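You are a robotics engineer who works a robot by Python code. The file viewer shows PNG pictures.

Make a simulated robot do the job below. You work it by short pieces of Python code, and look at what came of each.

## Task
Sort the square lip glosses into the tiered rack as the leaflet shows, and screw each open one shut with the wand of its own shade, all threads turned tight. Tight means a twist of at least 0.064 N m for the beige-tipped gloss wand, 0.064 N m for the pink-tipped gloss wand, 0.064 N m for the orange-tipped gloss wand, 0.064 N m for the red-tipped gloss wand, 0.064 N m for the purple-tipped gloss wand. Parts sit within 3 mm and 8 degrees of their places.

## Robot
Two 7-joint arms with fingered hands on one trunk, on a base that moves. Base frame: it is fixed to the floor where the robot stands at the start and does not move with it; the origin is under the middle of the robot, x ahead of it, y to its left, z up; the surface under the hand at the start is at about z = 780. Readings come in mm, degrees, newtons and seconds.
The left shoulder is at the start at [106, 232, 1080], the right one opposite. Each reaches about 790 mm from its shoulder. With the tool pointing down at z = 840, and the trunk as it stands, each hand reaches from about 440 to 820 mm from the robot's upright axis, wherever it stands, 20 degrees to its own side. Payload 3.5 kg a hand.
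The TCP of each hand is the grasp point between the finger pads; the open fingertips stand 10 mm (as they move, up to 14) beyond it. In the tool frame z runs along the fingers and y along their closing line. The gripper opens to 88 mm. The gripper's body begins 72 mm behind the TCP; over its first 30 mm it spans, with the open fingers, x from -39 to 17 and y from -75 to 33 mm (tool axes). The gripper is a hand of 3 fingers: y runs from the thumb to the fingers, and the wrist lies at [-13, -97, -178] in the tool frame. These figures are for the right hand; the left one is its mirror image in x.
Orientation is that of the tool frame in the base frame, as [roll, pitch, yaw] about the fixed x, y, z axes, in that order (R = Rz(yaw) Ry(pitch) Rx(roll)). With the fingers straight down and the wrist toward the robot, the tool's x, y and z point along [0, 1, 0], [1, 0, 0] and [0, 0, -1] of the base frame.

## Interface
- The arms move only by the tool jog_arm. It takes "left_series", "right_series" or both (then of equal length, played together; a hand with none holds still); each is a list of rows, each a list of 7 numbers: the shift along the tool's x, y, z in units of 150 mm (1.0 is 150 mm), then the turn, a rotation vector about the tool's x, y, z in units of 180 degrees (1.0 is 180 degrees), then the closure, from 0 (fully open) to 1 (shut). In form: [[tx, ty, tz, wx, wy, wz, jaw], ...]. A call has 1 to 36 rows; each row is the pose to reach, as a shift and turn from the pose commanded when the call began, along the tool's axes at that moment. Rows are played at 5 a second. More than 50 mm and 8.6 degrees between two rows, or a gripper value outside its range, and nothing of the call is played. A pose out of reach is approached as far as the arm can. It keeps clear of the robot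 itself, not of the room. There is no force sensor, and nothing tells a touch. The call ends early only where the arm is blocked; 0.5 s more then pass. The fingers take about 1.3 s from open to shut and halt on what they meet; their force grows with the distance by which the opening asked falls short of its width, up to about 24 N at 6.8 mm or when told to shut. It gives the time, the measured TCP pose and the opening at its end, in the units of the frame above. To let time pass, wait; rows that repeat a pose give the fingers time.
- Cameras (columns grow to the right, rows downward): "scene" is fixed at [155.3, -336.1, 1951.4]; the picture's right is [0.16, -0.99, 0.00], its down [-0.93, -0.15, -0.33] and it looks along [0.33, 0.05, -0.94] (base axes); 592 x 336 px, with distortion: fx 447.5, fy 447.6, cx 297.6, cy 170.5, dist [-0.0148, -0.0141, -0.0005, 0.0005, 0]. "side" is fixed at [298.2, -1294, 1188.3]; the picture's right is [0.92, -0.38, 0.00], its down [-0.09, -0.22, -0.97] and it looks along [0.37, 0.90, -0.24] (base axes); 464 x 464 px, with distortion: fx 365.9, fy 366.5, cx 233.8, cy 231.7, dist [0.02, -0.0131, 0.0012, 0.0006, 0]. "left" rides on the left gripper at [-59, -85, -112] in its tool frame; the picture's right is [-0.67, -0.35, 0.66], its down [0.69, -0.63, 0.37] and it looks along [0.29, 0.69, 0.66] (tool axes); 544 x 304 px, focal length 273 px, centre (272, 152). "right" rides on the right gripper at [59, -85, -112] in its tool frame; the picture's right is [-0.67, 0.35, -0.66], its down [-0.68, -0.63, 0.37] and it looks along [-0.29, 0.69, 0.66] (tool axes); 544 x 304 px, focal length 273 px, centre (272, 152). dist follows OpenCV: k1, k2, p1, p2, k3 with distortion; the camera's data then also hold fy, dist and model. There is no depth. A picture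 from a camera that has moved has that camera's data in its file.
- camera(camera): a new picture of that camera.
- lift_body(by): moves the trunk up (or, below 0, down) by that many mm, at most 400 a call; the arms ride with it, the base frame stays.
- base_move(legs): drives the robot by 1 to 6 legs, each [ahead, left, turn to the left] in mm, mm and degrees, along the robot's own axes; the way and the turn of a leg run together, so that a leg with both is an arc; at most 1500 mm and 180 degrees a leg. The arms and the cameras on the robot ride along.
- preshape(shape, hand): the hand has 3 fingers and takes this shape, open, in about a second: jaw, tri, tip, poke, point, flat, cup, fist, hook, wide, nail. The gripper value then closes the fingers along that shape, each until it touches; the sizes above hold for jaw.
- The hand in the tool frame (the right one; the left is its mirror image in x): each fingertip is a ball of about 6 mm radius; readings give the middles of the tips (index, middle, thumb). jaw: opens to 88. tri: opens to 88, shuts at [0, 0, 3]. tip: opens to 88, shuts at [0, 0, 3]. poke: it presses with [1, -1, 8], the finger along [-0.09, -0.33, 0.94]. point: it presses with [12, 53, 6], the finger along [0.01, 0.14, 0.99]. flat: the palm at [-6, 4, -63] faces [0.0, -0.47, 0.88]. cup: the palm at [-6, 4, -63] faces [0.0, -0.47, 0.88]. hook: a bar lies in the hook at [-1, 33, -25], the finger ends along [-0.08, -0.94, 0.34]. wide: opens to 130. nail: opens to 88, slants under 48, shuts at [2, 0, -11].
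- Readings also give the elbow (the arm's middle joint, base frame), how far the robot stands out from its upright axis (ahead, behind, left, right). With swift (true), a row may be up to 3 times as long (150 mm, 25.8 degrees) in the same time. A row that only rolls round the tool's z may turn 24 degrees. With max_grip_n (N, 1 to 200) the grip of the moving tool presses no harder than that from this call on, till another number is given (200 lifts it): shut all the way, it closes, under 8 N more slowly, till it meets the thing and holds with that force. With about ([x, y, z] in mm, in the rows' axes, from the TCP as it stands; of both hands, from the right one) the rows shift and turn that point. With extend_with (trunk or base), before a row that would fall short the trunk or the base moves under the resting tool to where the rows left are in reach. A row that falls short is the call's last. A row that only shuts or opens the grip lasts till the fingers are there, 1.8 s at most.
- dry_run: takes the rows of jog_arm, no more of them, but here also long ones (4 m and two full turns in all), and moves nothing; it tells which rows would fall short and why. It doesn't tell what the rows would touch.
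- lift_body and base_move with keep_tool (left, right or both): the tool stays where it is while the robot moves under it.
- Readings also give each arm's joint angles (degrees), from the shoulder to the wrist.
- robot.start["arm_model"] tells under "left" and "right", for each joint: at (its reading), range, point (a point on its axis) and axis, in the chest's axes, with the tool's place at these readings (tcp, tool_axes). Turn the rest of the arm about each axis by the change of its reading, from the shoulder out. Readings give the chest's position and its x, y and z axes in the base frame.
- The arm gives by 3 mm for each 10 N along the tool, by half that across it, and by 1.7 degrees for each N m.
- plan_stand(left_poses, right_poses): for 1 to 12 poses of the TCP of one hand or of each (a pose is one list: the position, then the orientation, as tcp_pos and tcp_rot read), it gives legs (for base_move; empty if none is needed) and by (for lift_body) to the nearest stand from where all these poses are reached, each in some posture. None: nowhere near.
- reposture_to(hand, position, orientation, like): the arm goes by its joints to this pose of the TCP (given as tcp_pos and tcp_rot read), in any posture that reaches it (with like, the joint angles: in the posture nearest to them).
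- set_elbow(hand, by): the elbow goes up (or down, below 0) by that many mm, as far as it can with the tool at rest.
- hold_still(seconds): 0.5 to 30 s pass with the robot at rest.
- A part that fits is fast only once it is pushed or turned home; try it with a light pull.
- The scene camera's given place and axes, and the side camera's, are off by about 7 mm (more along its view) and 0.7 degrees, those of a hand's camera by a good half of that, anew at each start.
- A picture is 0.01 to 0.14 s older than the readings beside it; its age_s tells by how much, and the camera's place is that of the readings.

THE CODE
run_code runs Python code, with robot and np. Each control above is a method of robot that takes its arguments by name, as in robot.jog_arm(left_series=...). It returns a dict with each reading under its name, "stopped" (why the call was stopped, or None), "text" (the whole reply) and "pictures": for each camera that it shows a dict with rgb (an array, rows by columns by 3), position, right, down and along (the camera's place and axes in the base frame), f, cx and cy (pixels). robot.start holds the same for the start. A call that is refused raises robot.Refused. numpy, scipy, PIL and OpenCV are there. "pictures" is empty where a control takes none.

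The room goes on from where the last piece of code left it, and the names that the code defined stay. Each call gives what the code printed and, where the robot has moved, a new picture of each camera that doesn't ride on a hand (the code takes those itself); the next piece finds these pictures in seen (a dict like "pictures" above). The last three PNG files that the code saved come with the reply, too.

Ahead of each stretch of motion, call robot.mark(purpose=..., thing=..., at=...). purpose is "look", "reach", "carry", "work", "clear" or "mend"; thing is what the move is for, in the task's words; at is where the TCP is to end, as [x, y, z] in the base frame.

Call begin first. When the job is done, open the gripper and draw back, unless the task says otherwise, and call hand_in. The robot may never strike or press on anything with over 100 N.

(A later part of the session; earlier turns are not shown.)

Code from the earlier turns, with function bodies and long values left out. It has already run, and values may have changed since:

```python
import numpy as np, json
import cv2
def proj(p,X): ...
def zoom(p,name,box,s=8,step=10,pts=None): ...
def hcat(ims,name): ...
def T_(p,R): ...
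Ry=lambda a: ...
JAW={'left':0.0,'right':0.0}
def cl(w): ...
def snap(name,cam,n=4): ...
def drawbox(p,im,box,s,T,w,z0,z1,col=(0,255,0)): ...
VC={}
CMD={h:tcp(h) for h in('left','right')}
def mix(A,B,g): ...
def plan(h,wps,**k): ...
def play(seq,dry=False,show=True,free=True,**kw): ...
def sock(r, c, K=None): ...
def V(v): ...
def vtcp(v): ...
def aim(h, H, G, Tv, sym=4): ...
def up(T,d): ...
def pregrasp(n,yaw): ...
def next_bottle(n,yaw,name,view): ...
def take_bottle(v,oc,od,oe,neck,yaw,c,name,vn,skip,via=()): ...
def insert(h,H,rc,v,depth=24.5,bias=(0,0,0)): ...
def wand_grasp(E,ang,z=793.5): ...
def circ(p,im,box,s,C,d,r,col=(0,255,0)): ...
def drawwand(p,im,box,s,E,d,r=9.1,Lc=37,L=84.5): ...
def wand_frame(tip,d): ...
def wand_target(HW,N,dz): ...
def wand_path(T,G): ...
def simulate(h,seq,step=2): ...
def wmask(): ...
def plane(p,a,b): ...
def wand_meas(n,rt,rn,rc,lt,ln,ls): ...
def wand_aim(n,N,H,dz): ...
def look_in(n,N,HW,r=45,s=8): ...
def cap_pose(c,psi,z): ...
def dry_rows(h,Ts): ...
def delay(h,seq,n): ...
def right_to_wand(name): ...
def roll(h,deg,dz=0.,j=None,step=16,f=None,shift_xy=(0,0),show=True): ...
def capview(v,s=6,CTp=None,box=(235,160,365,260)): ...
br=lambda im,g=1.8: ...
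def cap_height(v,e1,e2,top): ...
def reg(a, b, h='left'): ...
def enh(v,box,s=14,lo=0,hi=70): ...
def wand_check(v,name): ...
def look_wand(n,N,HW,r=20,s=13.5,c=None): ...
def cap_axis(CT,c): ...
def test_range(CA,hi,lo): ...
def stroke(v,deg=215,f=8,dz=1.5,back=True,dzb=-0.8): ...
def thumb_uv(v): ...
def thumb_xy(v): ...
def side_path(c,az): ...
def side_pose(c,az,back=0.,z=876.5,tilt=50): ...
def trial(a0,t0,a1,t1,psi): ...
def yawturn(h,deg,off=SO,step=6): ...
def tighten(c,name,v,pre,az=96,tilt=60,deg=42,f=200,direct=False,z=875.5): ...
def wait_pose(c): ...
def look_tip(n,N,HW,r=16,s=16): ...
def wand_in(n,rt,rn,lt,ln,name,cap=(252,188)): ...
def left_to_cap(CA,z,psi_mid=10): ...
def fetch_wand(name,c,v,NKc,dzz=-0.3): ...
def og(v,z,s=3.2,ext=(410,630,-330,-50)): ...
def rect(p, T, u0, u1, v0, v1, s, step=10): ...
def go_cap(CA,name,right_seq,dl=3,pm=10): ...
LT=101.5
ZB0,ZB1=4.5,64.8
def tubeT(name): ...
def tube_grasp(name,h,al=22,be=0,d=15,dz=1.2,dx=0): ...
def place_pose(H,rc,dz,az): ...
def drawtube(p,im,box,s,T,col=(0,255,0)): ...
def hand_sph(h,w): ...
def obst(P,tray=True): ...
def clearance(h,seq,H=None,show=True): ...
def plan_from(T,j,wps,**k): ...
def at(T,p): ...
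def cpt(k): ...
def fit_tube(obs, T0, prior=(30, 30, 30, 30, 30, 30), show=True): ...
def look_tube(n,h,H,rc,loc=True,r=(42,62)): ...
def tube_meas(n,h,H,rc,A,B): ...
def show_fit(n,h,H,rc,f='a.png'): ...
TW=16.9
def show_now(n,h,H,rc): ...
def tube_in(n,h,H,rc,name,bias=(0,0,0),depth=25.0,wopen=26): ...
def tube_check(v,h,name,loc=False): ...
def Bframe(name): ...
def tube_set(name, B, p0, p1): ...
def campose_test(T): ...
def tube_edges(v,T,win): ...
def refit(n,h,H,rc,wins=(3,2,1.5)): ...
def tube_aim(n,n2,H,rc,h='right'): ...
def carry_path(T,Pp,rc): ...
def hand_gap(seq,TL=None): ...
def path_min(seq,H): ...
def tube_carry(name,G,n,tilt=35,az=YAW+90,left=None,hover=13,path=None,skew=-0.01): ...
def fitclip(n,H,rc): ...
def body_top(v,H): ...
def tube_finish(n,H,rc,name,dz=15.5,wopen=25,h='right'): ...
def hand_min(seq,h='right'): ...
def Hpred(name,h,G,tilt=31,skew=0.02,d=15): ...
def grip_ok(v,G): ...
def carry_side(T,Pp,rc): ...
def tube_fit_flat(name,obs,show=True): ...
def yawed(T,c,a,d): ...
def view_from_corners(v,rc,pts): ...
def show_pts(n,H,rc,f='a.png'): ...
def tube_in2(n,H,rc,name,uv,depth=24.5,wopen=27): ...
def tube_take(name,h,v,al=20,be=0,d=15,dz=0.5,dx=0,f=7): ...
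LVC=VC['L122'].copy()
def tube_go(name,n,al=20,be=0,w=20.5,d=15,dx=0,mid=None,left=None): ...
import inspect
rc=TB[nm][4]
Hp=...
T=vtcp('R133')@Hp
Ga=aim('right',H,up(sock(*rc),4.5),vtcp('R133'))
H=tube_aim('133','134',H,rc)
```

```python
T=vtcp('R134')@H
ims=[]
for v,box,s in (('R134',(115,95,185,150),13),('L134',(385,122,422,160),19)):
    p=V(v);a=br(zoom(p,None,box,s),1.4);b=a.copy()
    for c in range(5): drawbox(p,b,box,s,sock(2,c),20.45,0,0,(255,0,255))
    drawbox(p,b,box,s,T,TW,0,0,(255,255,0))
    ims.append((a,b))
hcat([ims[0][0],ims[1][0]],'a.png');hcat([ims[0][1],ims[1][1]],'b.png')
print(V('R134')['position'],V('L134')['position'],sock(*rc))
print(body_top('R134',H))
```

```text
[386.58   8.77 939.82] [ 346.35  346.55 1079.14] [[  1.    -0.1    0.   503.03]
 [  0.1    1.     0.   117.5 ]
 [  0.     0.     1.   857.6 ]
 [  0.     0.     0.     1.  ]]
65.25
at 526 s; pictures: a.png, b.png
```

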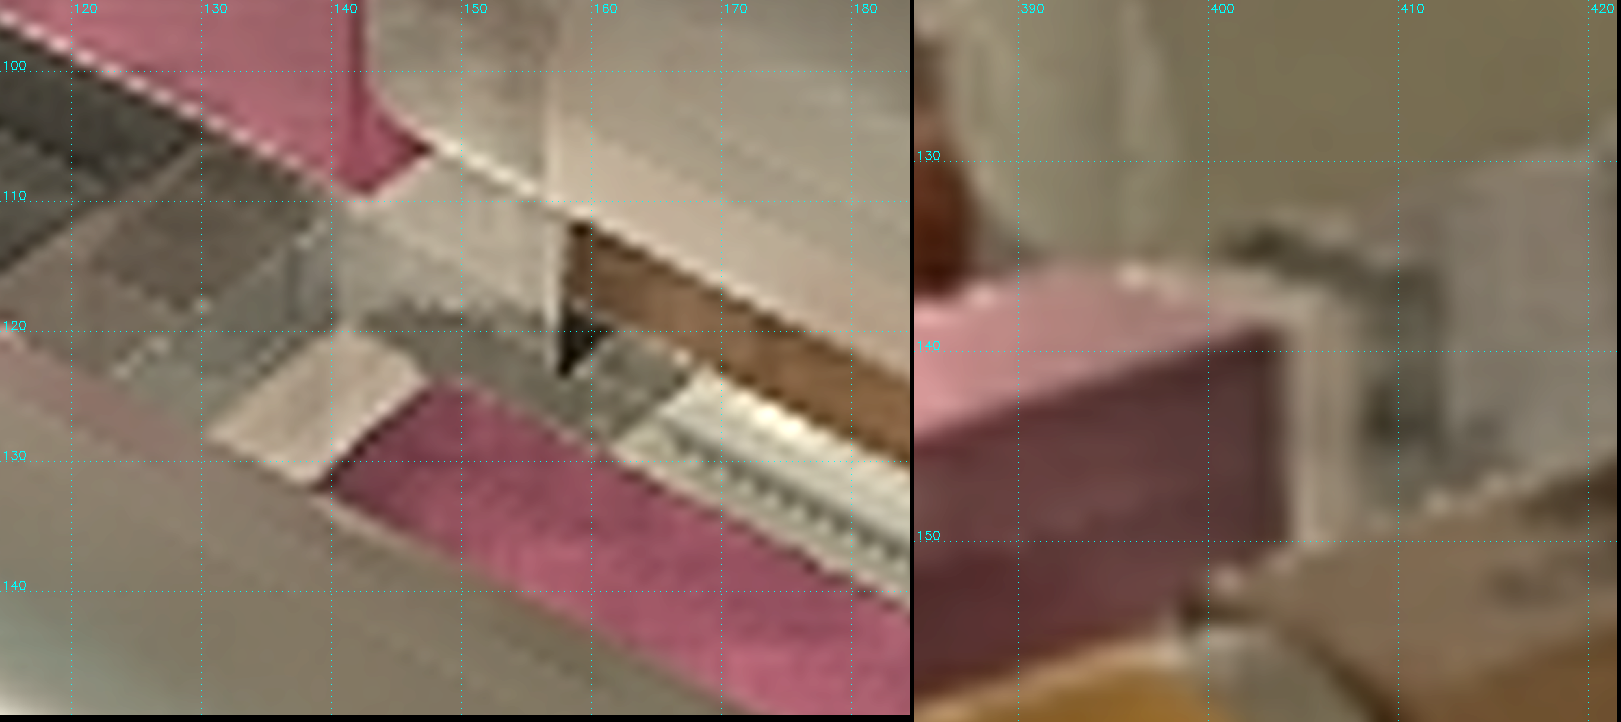

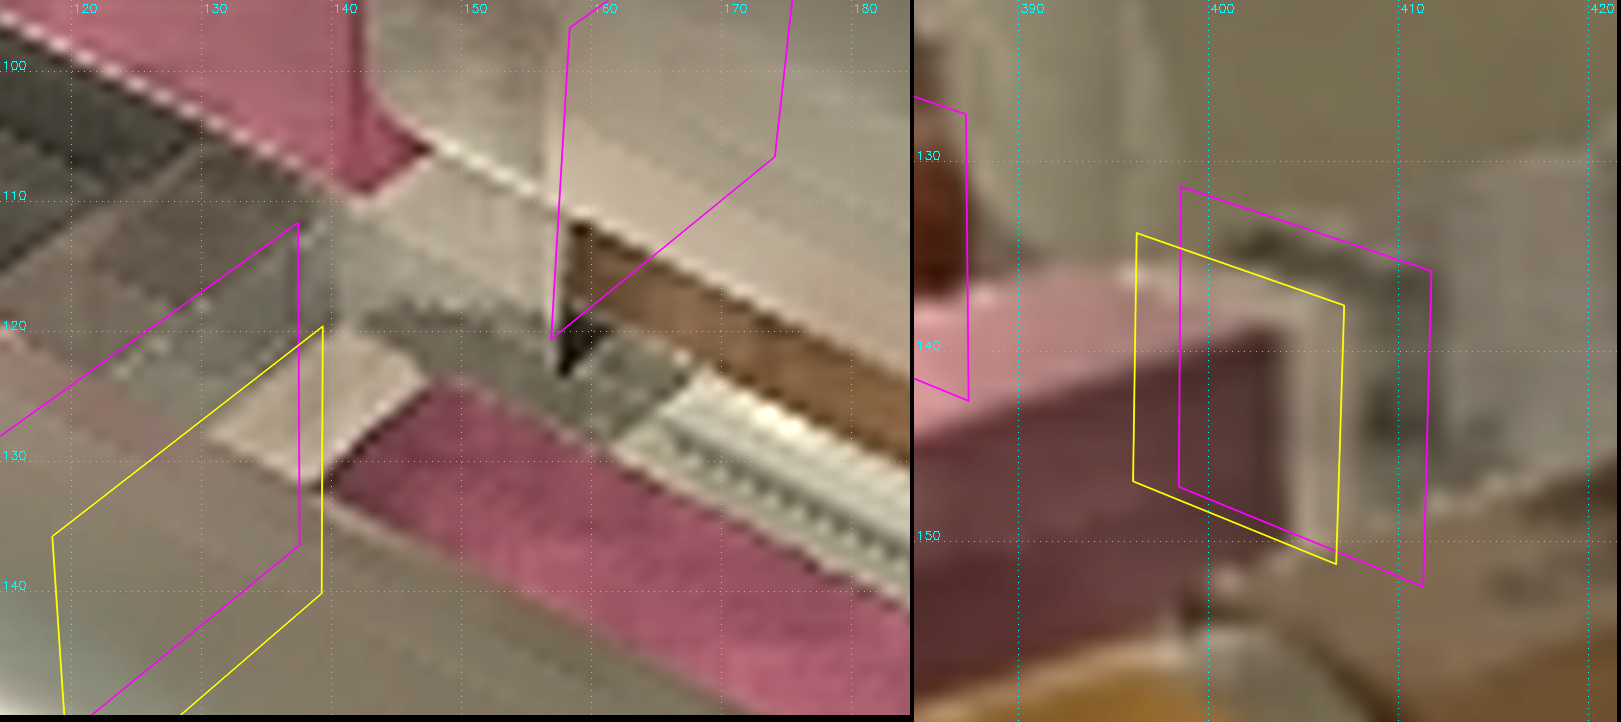

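```python
ok=tube_in('134','right',H,rc,'pink lip gloss, gold cap',depth=23.5,wopen=22)
print(ok)
```

```text
right t 526.8 n 3 pos [498.5 115.7 933.7] err [0.43 0.54 0.75] [-0.28 -0.06  0.22] w 12.9 q [ 49.  20. -43. 107.  31. -58. -28.] elb [ 269. -265.  921.]
colour end 65.25 65.25
right t 527.7 n 3 pos [496.4 115.5 918.2] err [-1.67  0.34 -0.25] [-0.28 -0.06  0.22] w 12.8 q [ 48.  20. -44. 106.  29. -56. -28.] elb [ 262. -266.  912.]
colour end 70.0
right w 20.3 [[5.2, 16.4, 4.3], [-8.4, 17.1, 2.7], [0.8, -17.7, 3.2]] [496.5 115.3 918.4] None
True
at 529 s; pictures: scene, side, a.png
```

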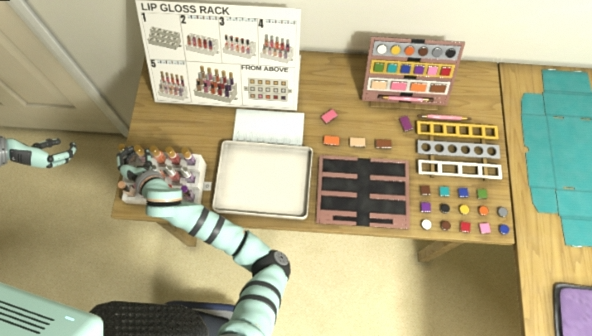

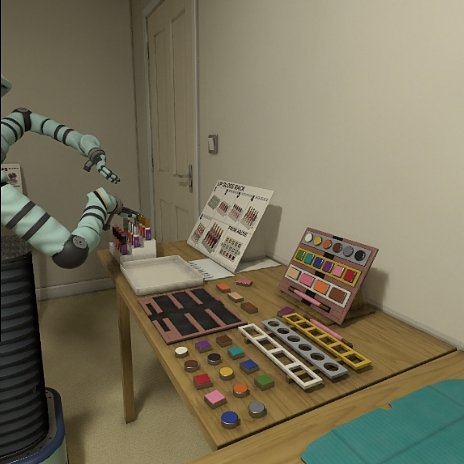

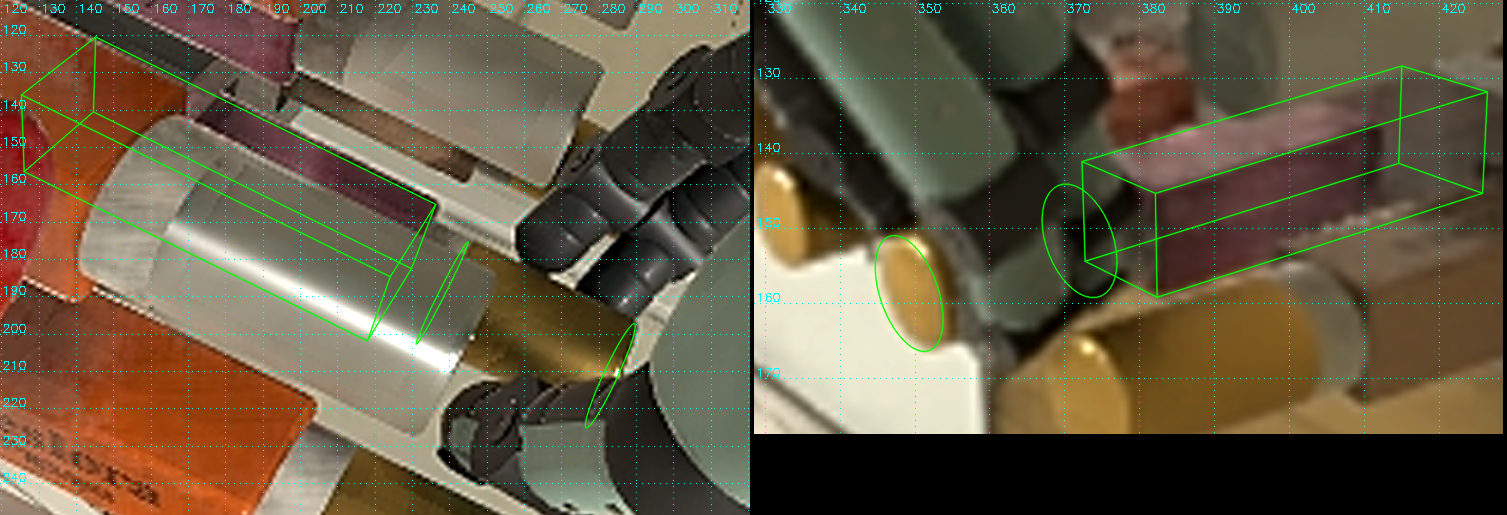

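```python
T=CMD['right'];print(T,JAW)
A=up(T@T_([0,0,-4],np.eye(3)),36)
E=at(T,[430,-20,1030])
ws=[A,(at(T,[478,88,992]),cl(40)),(E,0.0)]
s=plan('right',ws,v0=12,blend=16);clearance('right',s);print(hand_min(s[:2]),hand_min(s[2:]),'hand gap',hand_gap(s,None))
p=dict(V('R134d'));Tv=vtcp('R134d');D=E@np.linalg.inv(Tv)
q=dict(p);q['position']=(D@np.append(p['position'],1))[:3]
for k in('right','down','along'): q[k]=D[:3,:3]@np.array(p[k])
print(q['position'])
for r in range(3):
    print([np.round(proj(q,[sock(r,c)[:3,3]+[0,0,z]])[0]).tolist() for c in(0,4) for z in (0,75)])
print(play({'right':s},dry=True)['text'])
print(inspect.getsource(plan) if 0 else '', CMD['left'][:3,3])
```

```text
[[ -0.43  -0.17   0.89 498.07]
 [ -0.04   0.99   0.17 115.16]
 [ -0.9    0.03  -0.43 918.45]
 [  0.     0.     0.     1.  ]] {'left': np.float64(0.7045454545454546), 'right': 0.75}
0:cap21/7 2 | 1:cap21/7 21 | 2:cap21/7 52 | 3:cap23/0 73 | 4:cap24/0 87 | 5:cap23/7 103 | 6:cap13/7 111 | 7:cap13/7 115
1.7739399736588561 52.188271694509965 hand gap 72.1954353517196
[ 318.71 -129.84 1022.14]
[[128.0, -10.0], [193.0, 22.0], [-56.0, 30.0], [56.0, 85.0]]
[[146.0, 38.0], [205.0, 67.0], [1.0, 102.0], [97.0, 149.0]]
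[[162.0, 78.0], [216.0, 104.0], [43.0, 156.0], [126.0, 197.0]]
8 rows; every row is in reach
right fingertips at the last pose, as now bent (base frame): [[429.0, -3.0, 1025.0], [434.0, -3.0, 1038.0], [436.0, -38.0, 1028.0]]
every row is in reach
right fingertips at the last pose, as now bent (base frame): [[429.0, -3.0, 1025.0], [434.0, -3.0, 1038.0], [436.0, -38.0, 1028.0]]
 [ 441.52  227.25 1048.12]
at 529 s; pictures: scene, side
```

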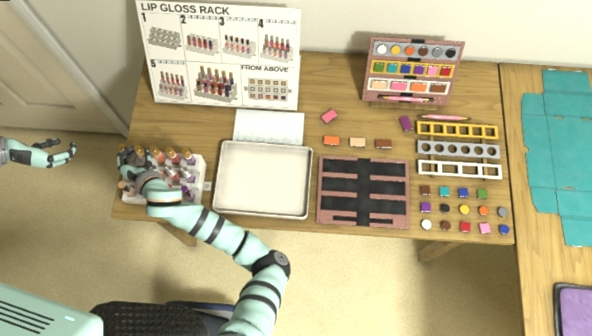

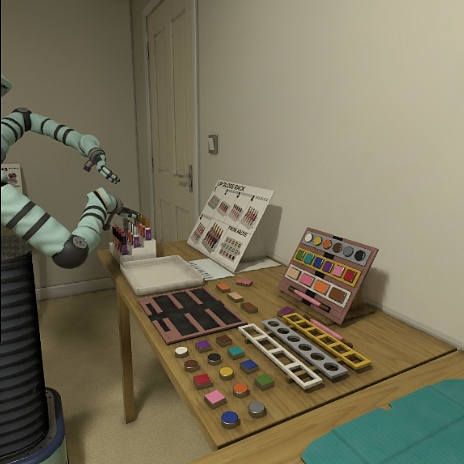

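```python
E=T_([415,-10,1010],Ry(18)@T[:3,:3])
M=at(mix(T,E,.3),[478,90,992])
ws=[A,(M,cl(40)),(E,0.0)]
s=plan('right',ws,v0=12,blend=16);clearance('right',s)
D=E@np.linalg.inv(Tv);q=dict(p);q['position']=(D@np.append(p['position'],1))[:3]
for k in('right','down','along'): q[k]=D[:3,:3]@np.array(p[k])
for r in range(3):
    print([np.round(proj(q,[sock(r,c)[:3,3]+[0,0,z]])[0]).tolist() for c in(0,4) for z in (0,75)])
n=len(s);j0=JAW['left']
sl=[(CMD['left'],float(j0*max(0,1-max(0,i-1)/(n-2)))) for i in range(n)]
g=hand_gap(s,None);print(hand_min(s[:2]),hand_min(s[2:]),g,[round(x[1],2) for x in sl],[round(x[1],2) for x in s])
assert hand_min(s[:2])>1.5 and hand_min(s[2:])>10 and g>40
assert 'every row' in play({'right':s,'left':sl},dry=True)['text']
robot.mark(purpose='clear',thing='pink lip gloss, gold cap',at=E[:3,3].tolist())
play({'right':s,'left':sl})
snap('R135','right');snap('L135','left');VC['L135']=LVC.copy()
hcat([br(zoom(V('R135'),None,(0,0,544,304),3),1.2)],'a.png');hcat([br(zoom(V('L135'),None,(250,0,544,200),5),1.2)],'b.png')
```

```text
0:cap21/7 2 | 1:cap21/7 20 | 2:cap21/7 51 | 3:cap23/0 68 | 4:cap24/0 81 | 5:cap14/0 91 | 6:cap14/0 100 | 7:cap13/7 106
[[142.0, 71.0], [201.0, 81.0], [6.0, 155.0], [92.0, 176.0]]
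[[167.0, 106.0], [222.0, 116.0], [57.0, 200.0], [138.0, 222.0]]
[[188.0, 136.0], [241.0, 147.0], [99.0, 236.0], [174.0, 259.0]]
1.7607708735426835 51.27499110975588 71.41648776240237 [0.7, 0.7, 0.59, 0.47, 0.35, 0.23, 0.12, 0.0] [np.float64(0.75), np.float64(0.71), np.float64(0.54), np.float64(0.37), np.float64(0.23), np.float64(0.12), np.float64(0.05), np.float64(0.0)]
8 rows; every row is in reach
left fingertips at the last pose, as now bent (base frame): [[435.0, 209.0, 1044.0], [445.0, 206.0, 1055.0], [450.0, 245.0, 1048.0]]
right fingertips at the last pose, as now bent (base frame): [[412.0, 7.0, 1005.0], [421.0, 7.0, 1016.0], [420.0, -28.0, 1007.0]]
right t 531.0 n 8 pos [ 413.5   -9.4 1009.5] err [-1.5  0.6 -0.5] [-0.01  0.02 -0.07] w 77.5 q [ 48.  39. -26. 136.  73. -89.  -5.] elb [ 276. -360.  958.]
left t 531.0 n 8 pos [ 441.2  227.2 1049.2] err [-0.32 -0.05  1.08] [0.03 0.15 0.03] w 79.2 q [ 131.   88. -128.  116.  -16.   30.   36.] elb [ 109.  484. 1283.]
at 535 s; pictures: scene, side, a.png, b.png
```

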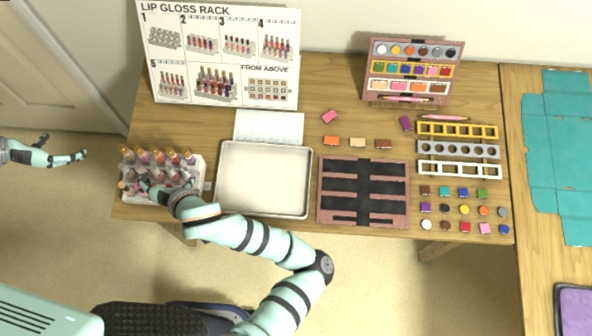

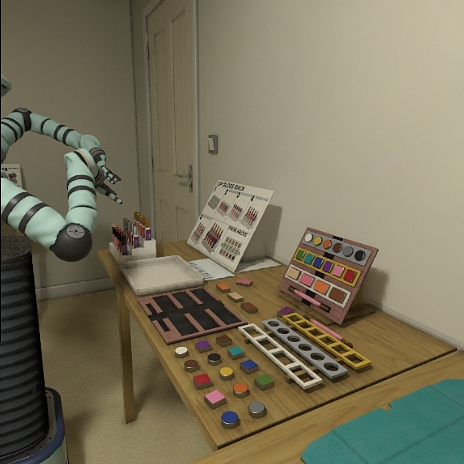

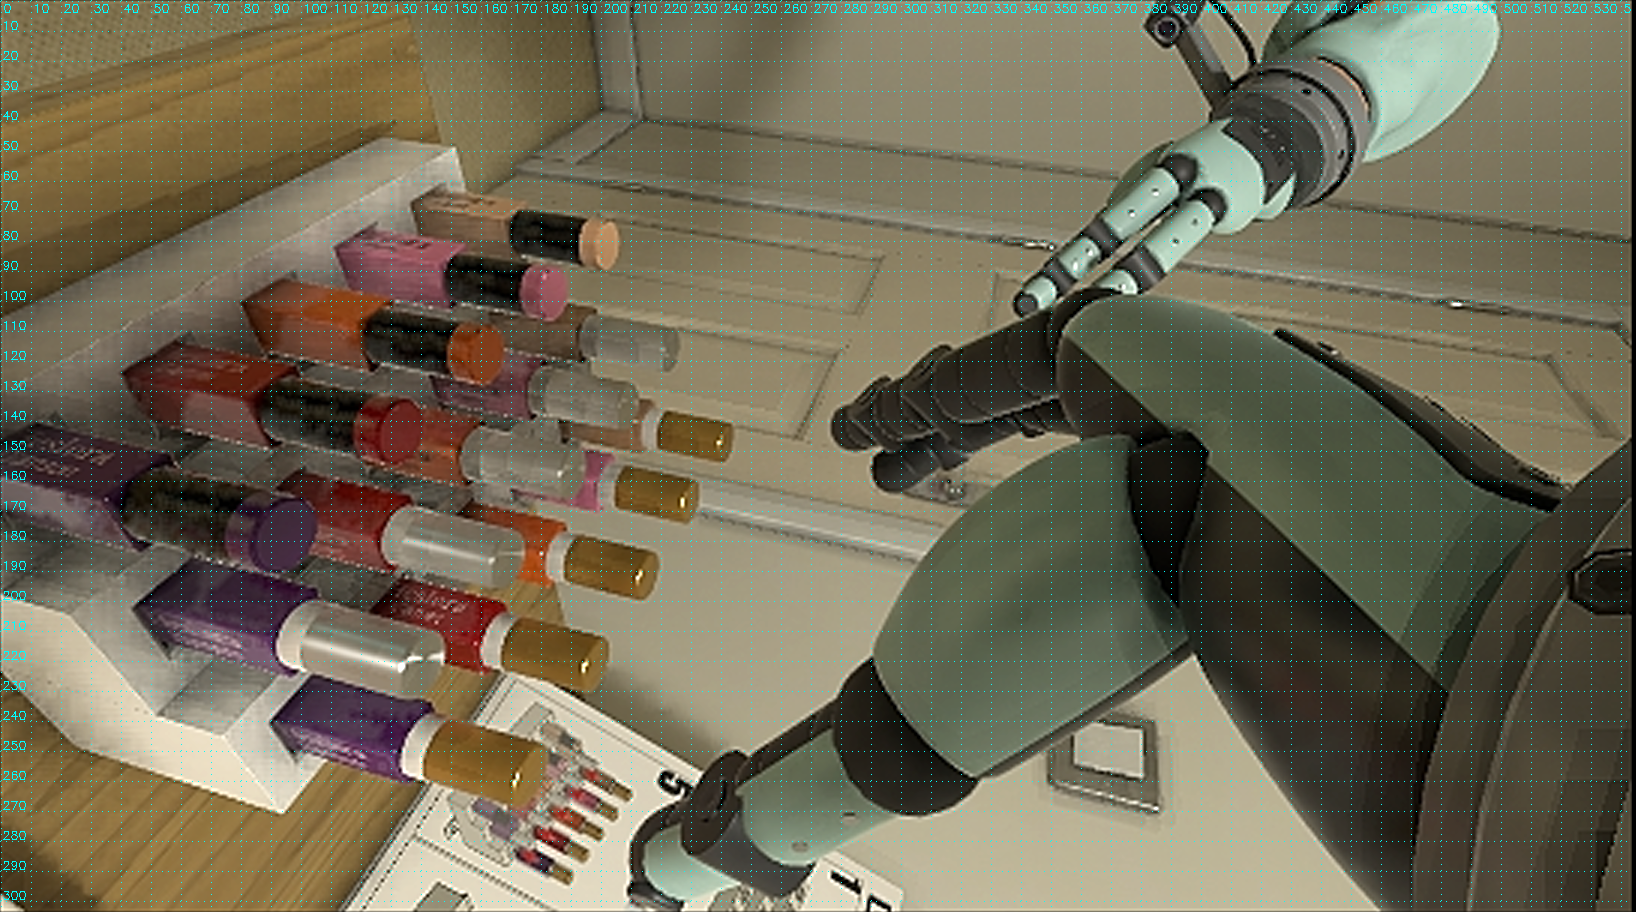

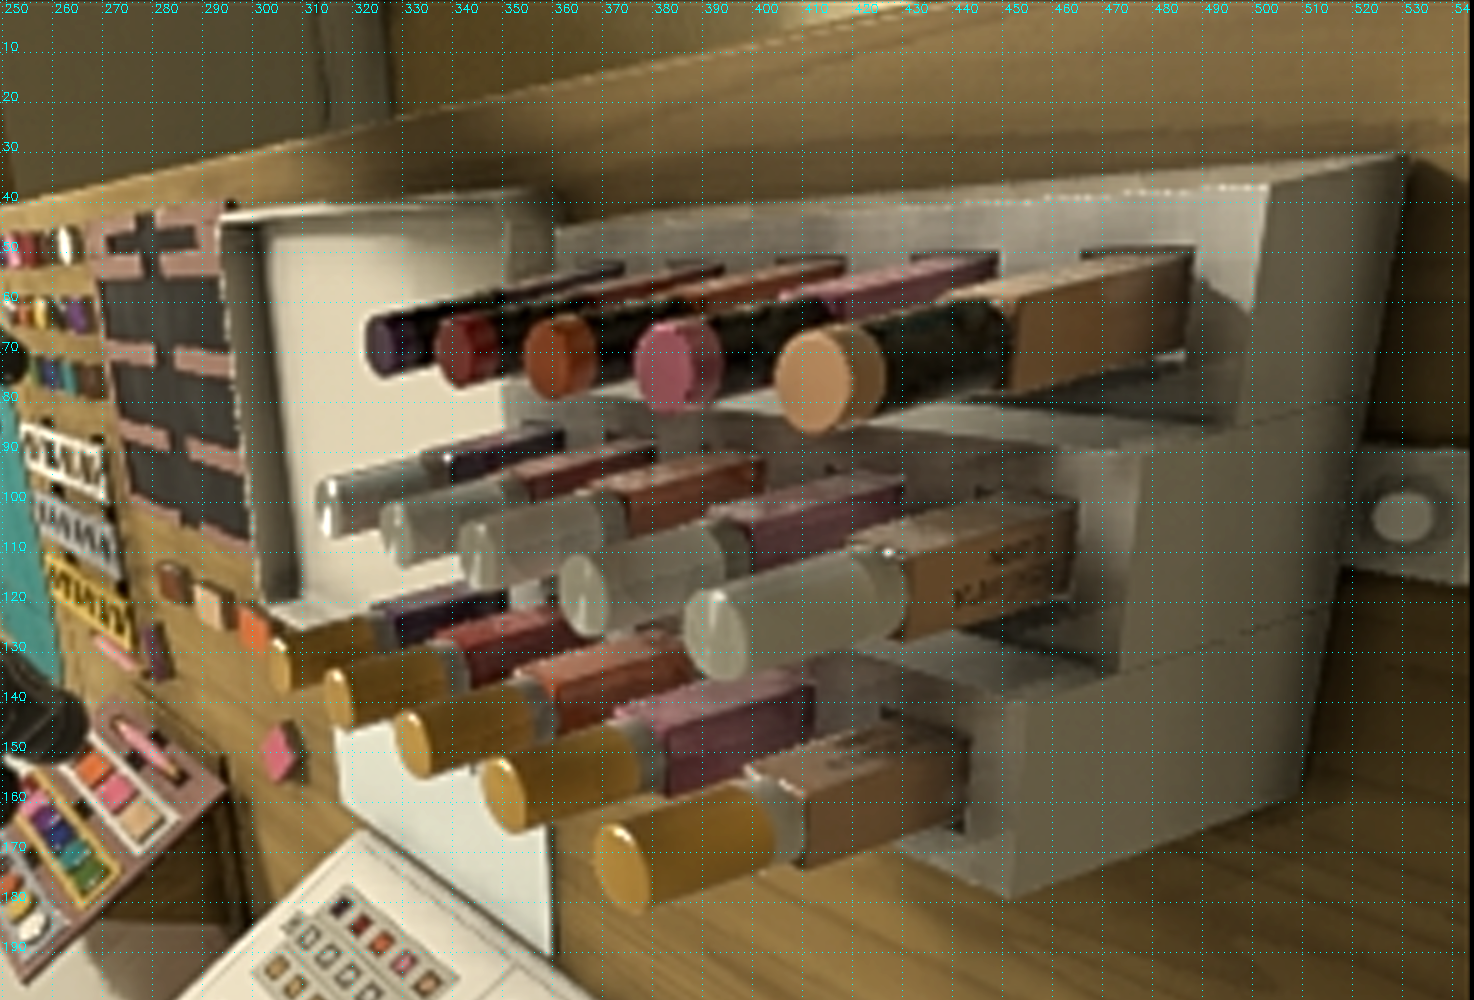

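```python
snap('R136','right');snap('L136','left');VC['L136']=LVC.copy()
ims=[]
for v,box,s in (('R136',(0,50,260,280),4),('L136',(295,35,500,190),5)):
    p=V(v);a=br(zoom(p,None,box,s),1.25)
    for r in (1,2):
        for c in range(5):
            Tt=up(sock(r,c),-27);circ(p,a,box,s,Tt[:3,3]+LT*Tt[:3,2],Tt[:3,2],8.9)
    for c in range(5): drawbox(p,a,box,s,sock(0,c),20.45,0,0,(255,0,255))
    ims.append(a)
hcat(ims,'a.png')
from PIL import Image
s0=robot.start['pictures']['scene']['rgb'];s1=robot.camera(camera='scene')['pictures']['scene']['rgb']
Image.fromarray(np.vstack([cv2.resize(np.array(x)[0:250,100:530],None,fx=3.2,fy=3.2,interpolation=cv2.INTER_CUBIC) for x in(s0,s1)])).save('b.png')
Image.fromarray(cv2.resize(np.array(s1)[0:115,132:308],None,fx=8,fy=8,interpolation=cv2.INTER_CUBIC)).save('c.png')
```

```text
at 542 s; pictures: b.png, c.png
```

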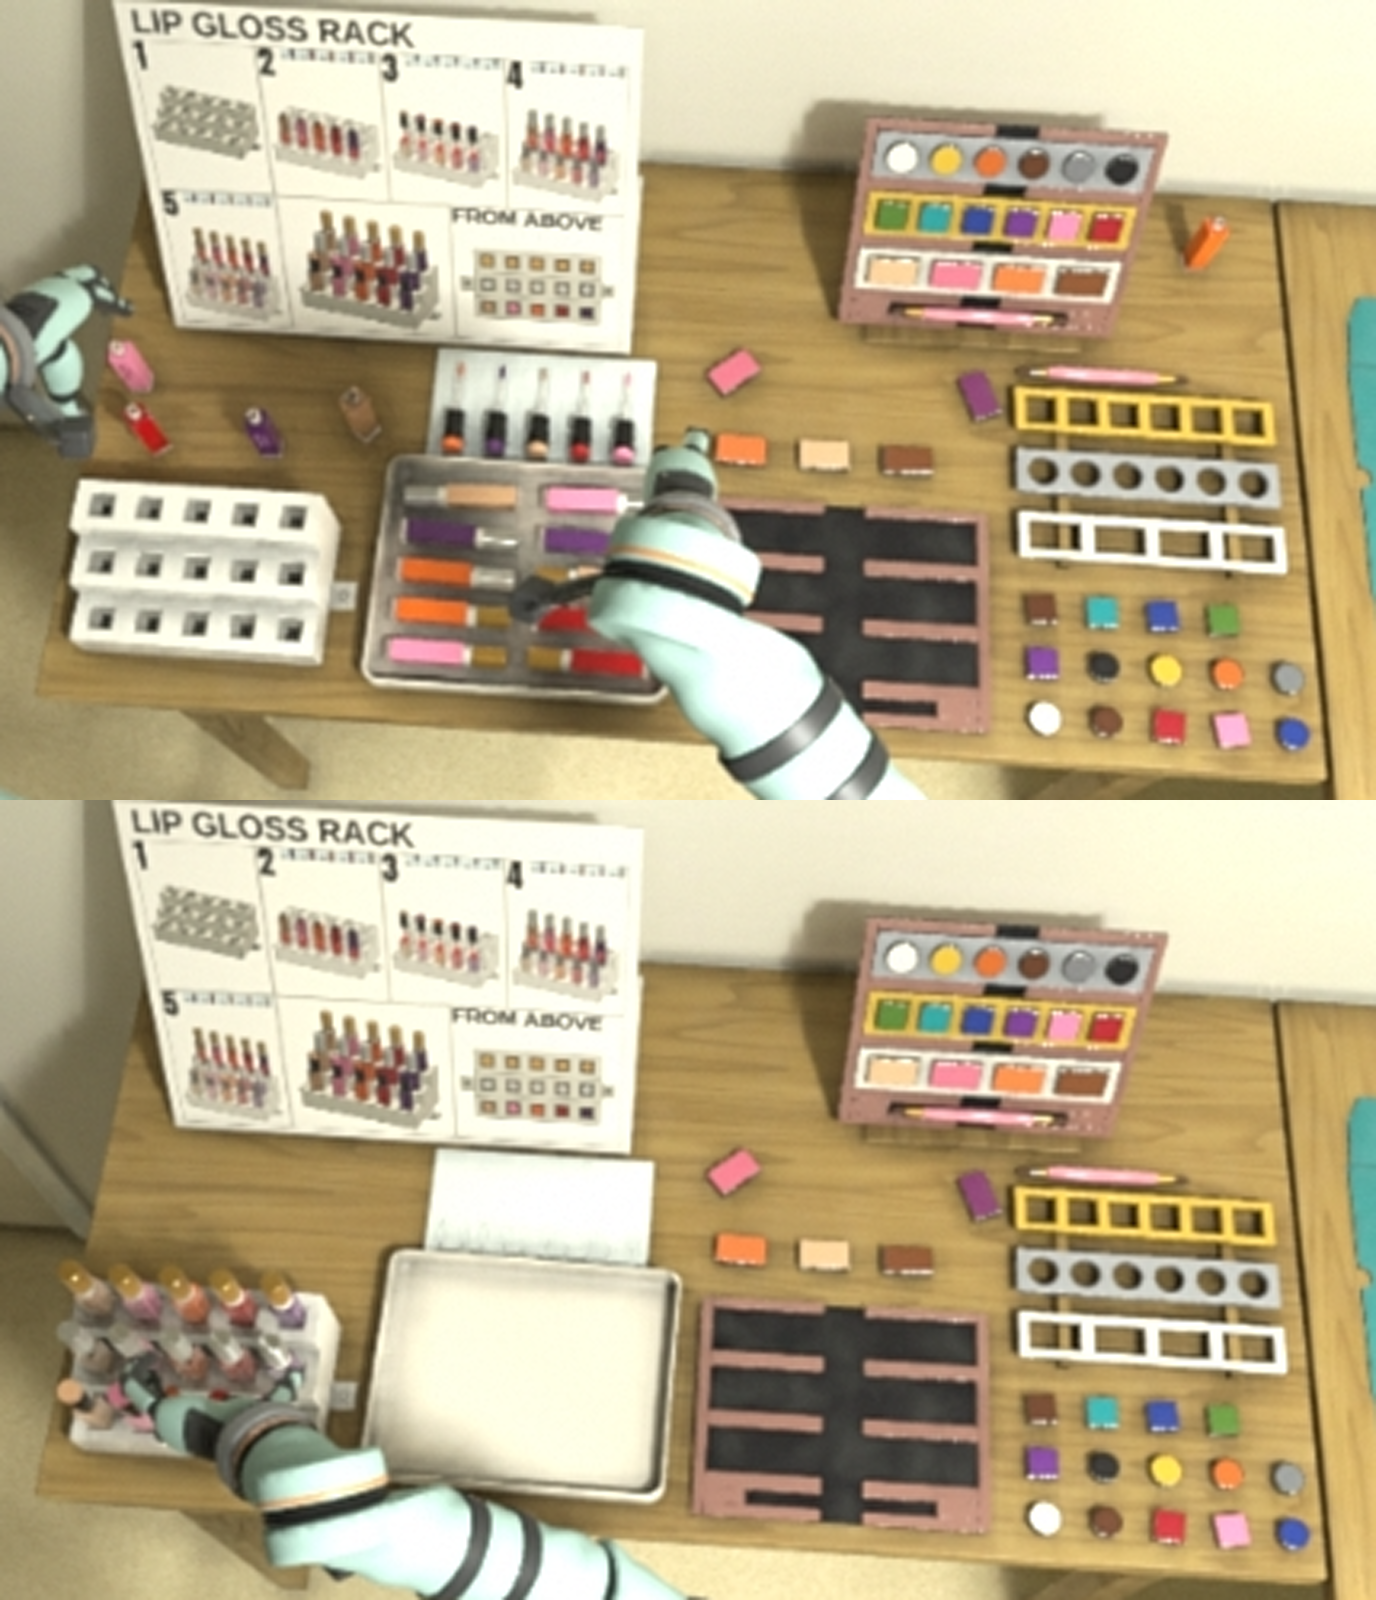

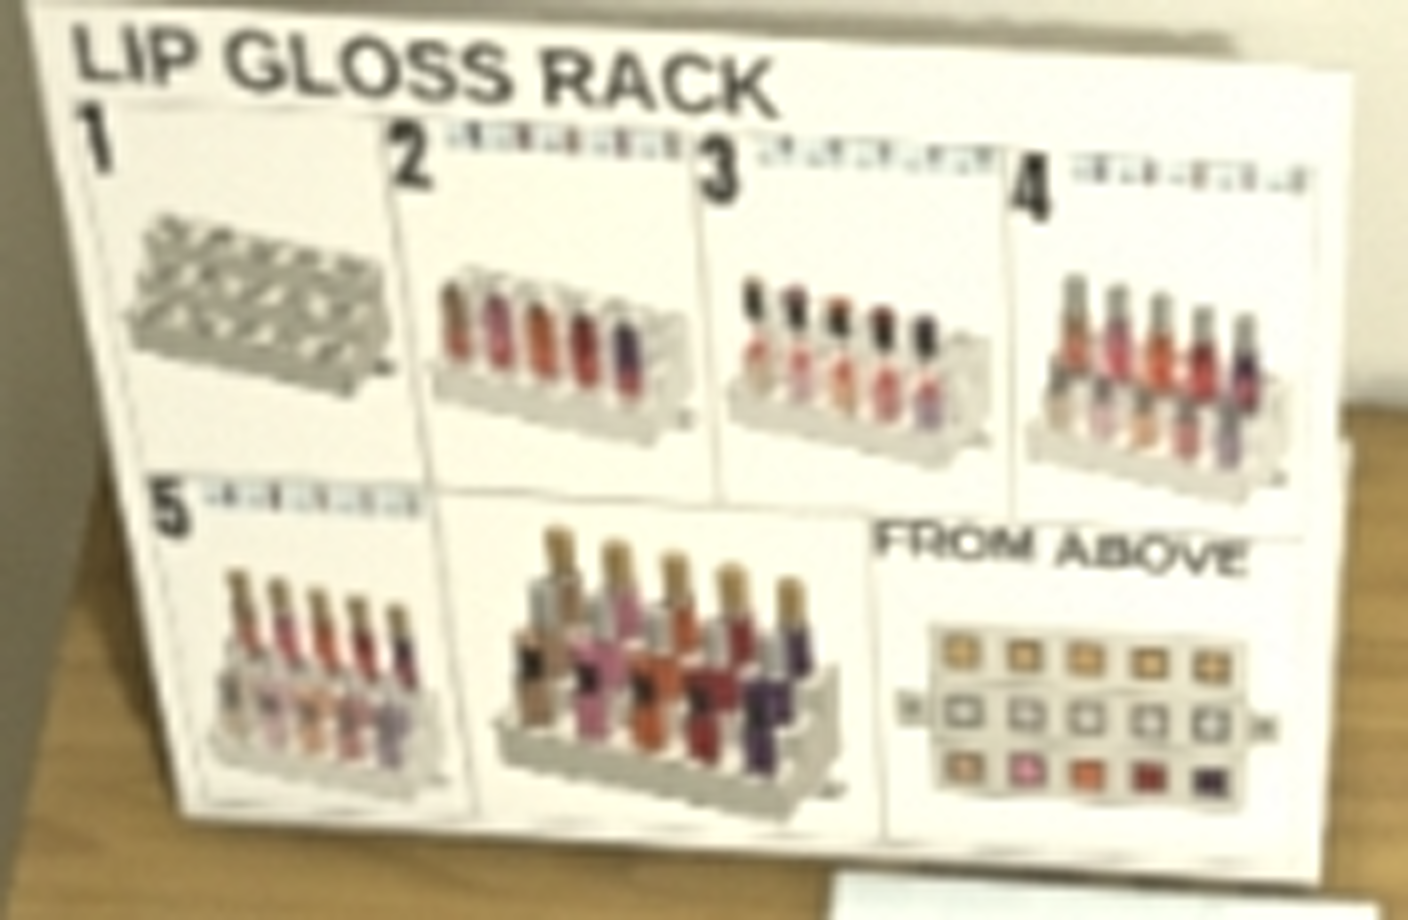

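```python
hcat([ims[0]],'d.png');hcat([ims[1]],'e.png')
```

```text
at 542 s; pictures: d.png, e.png
```

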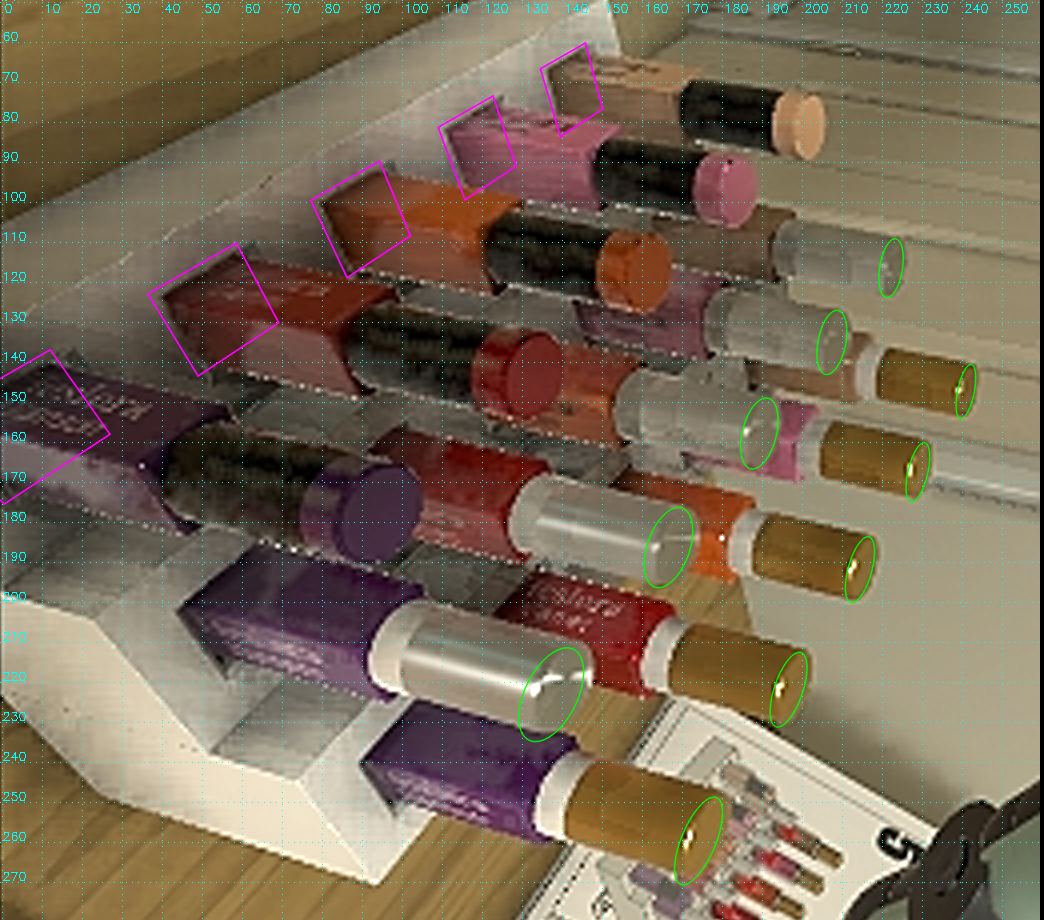

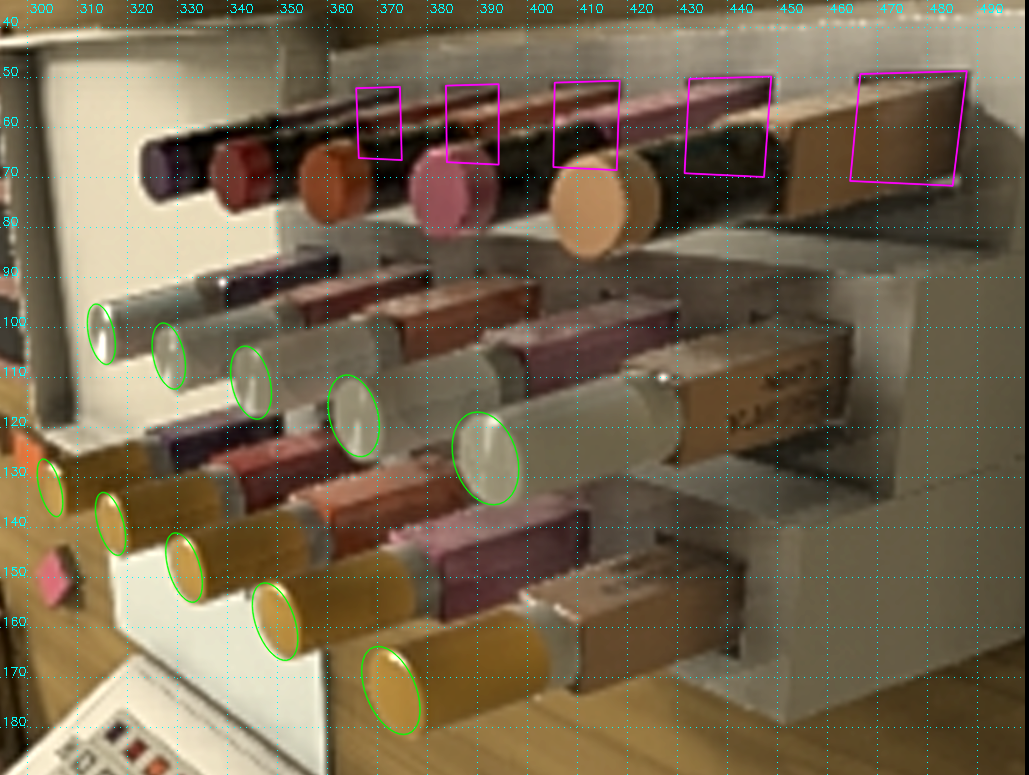

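Request:
hand_in()

```text
Handed in.
```

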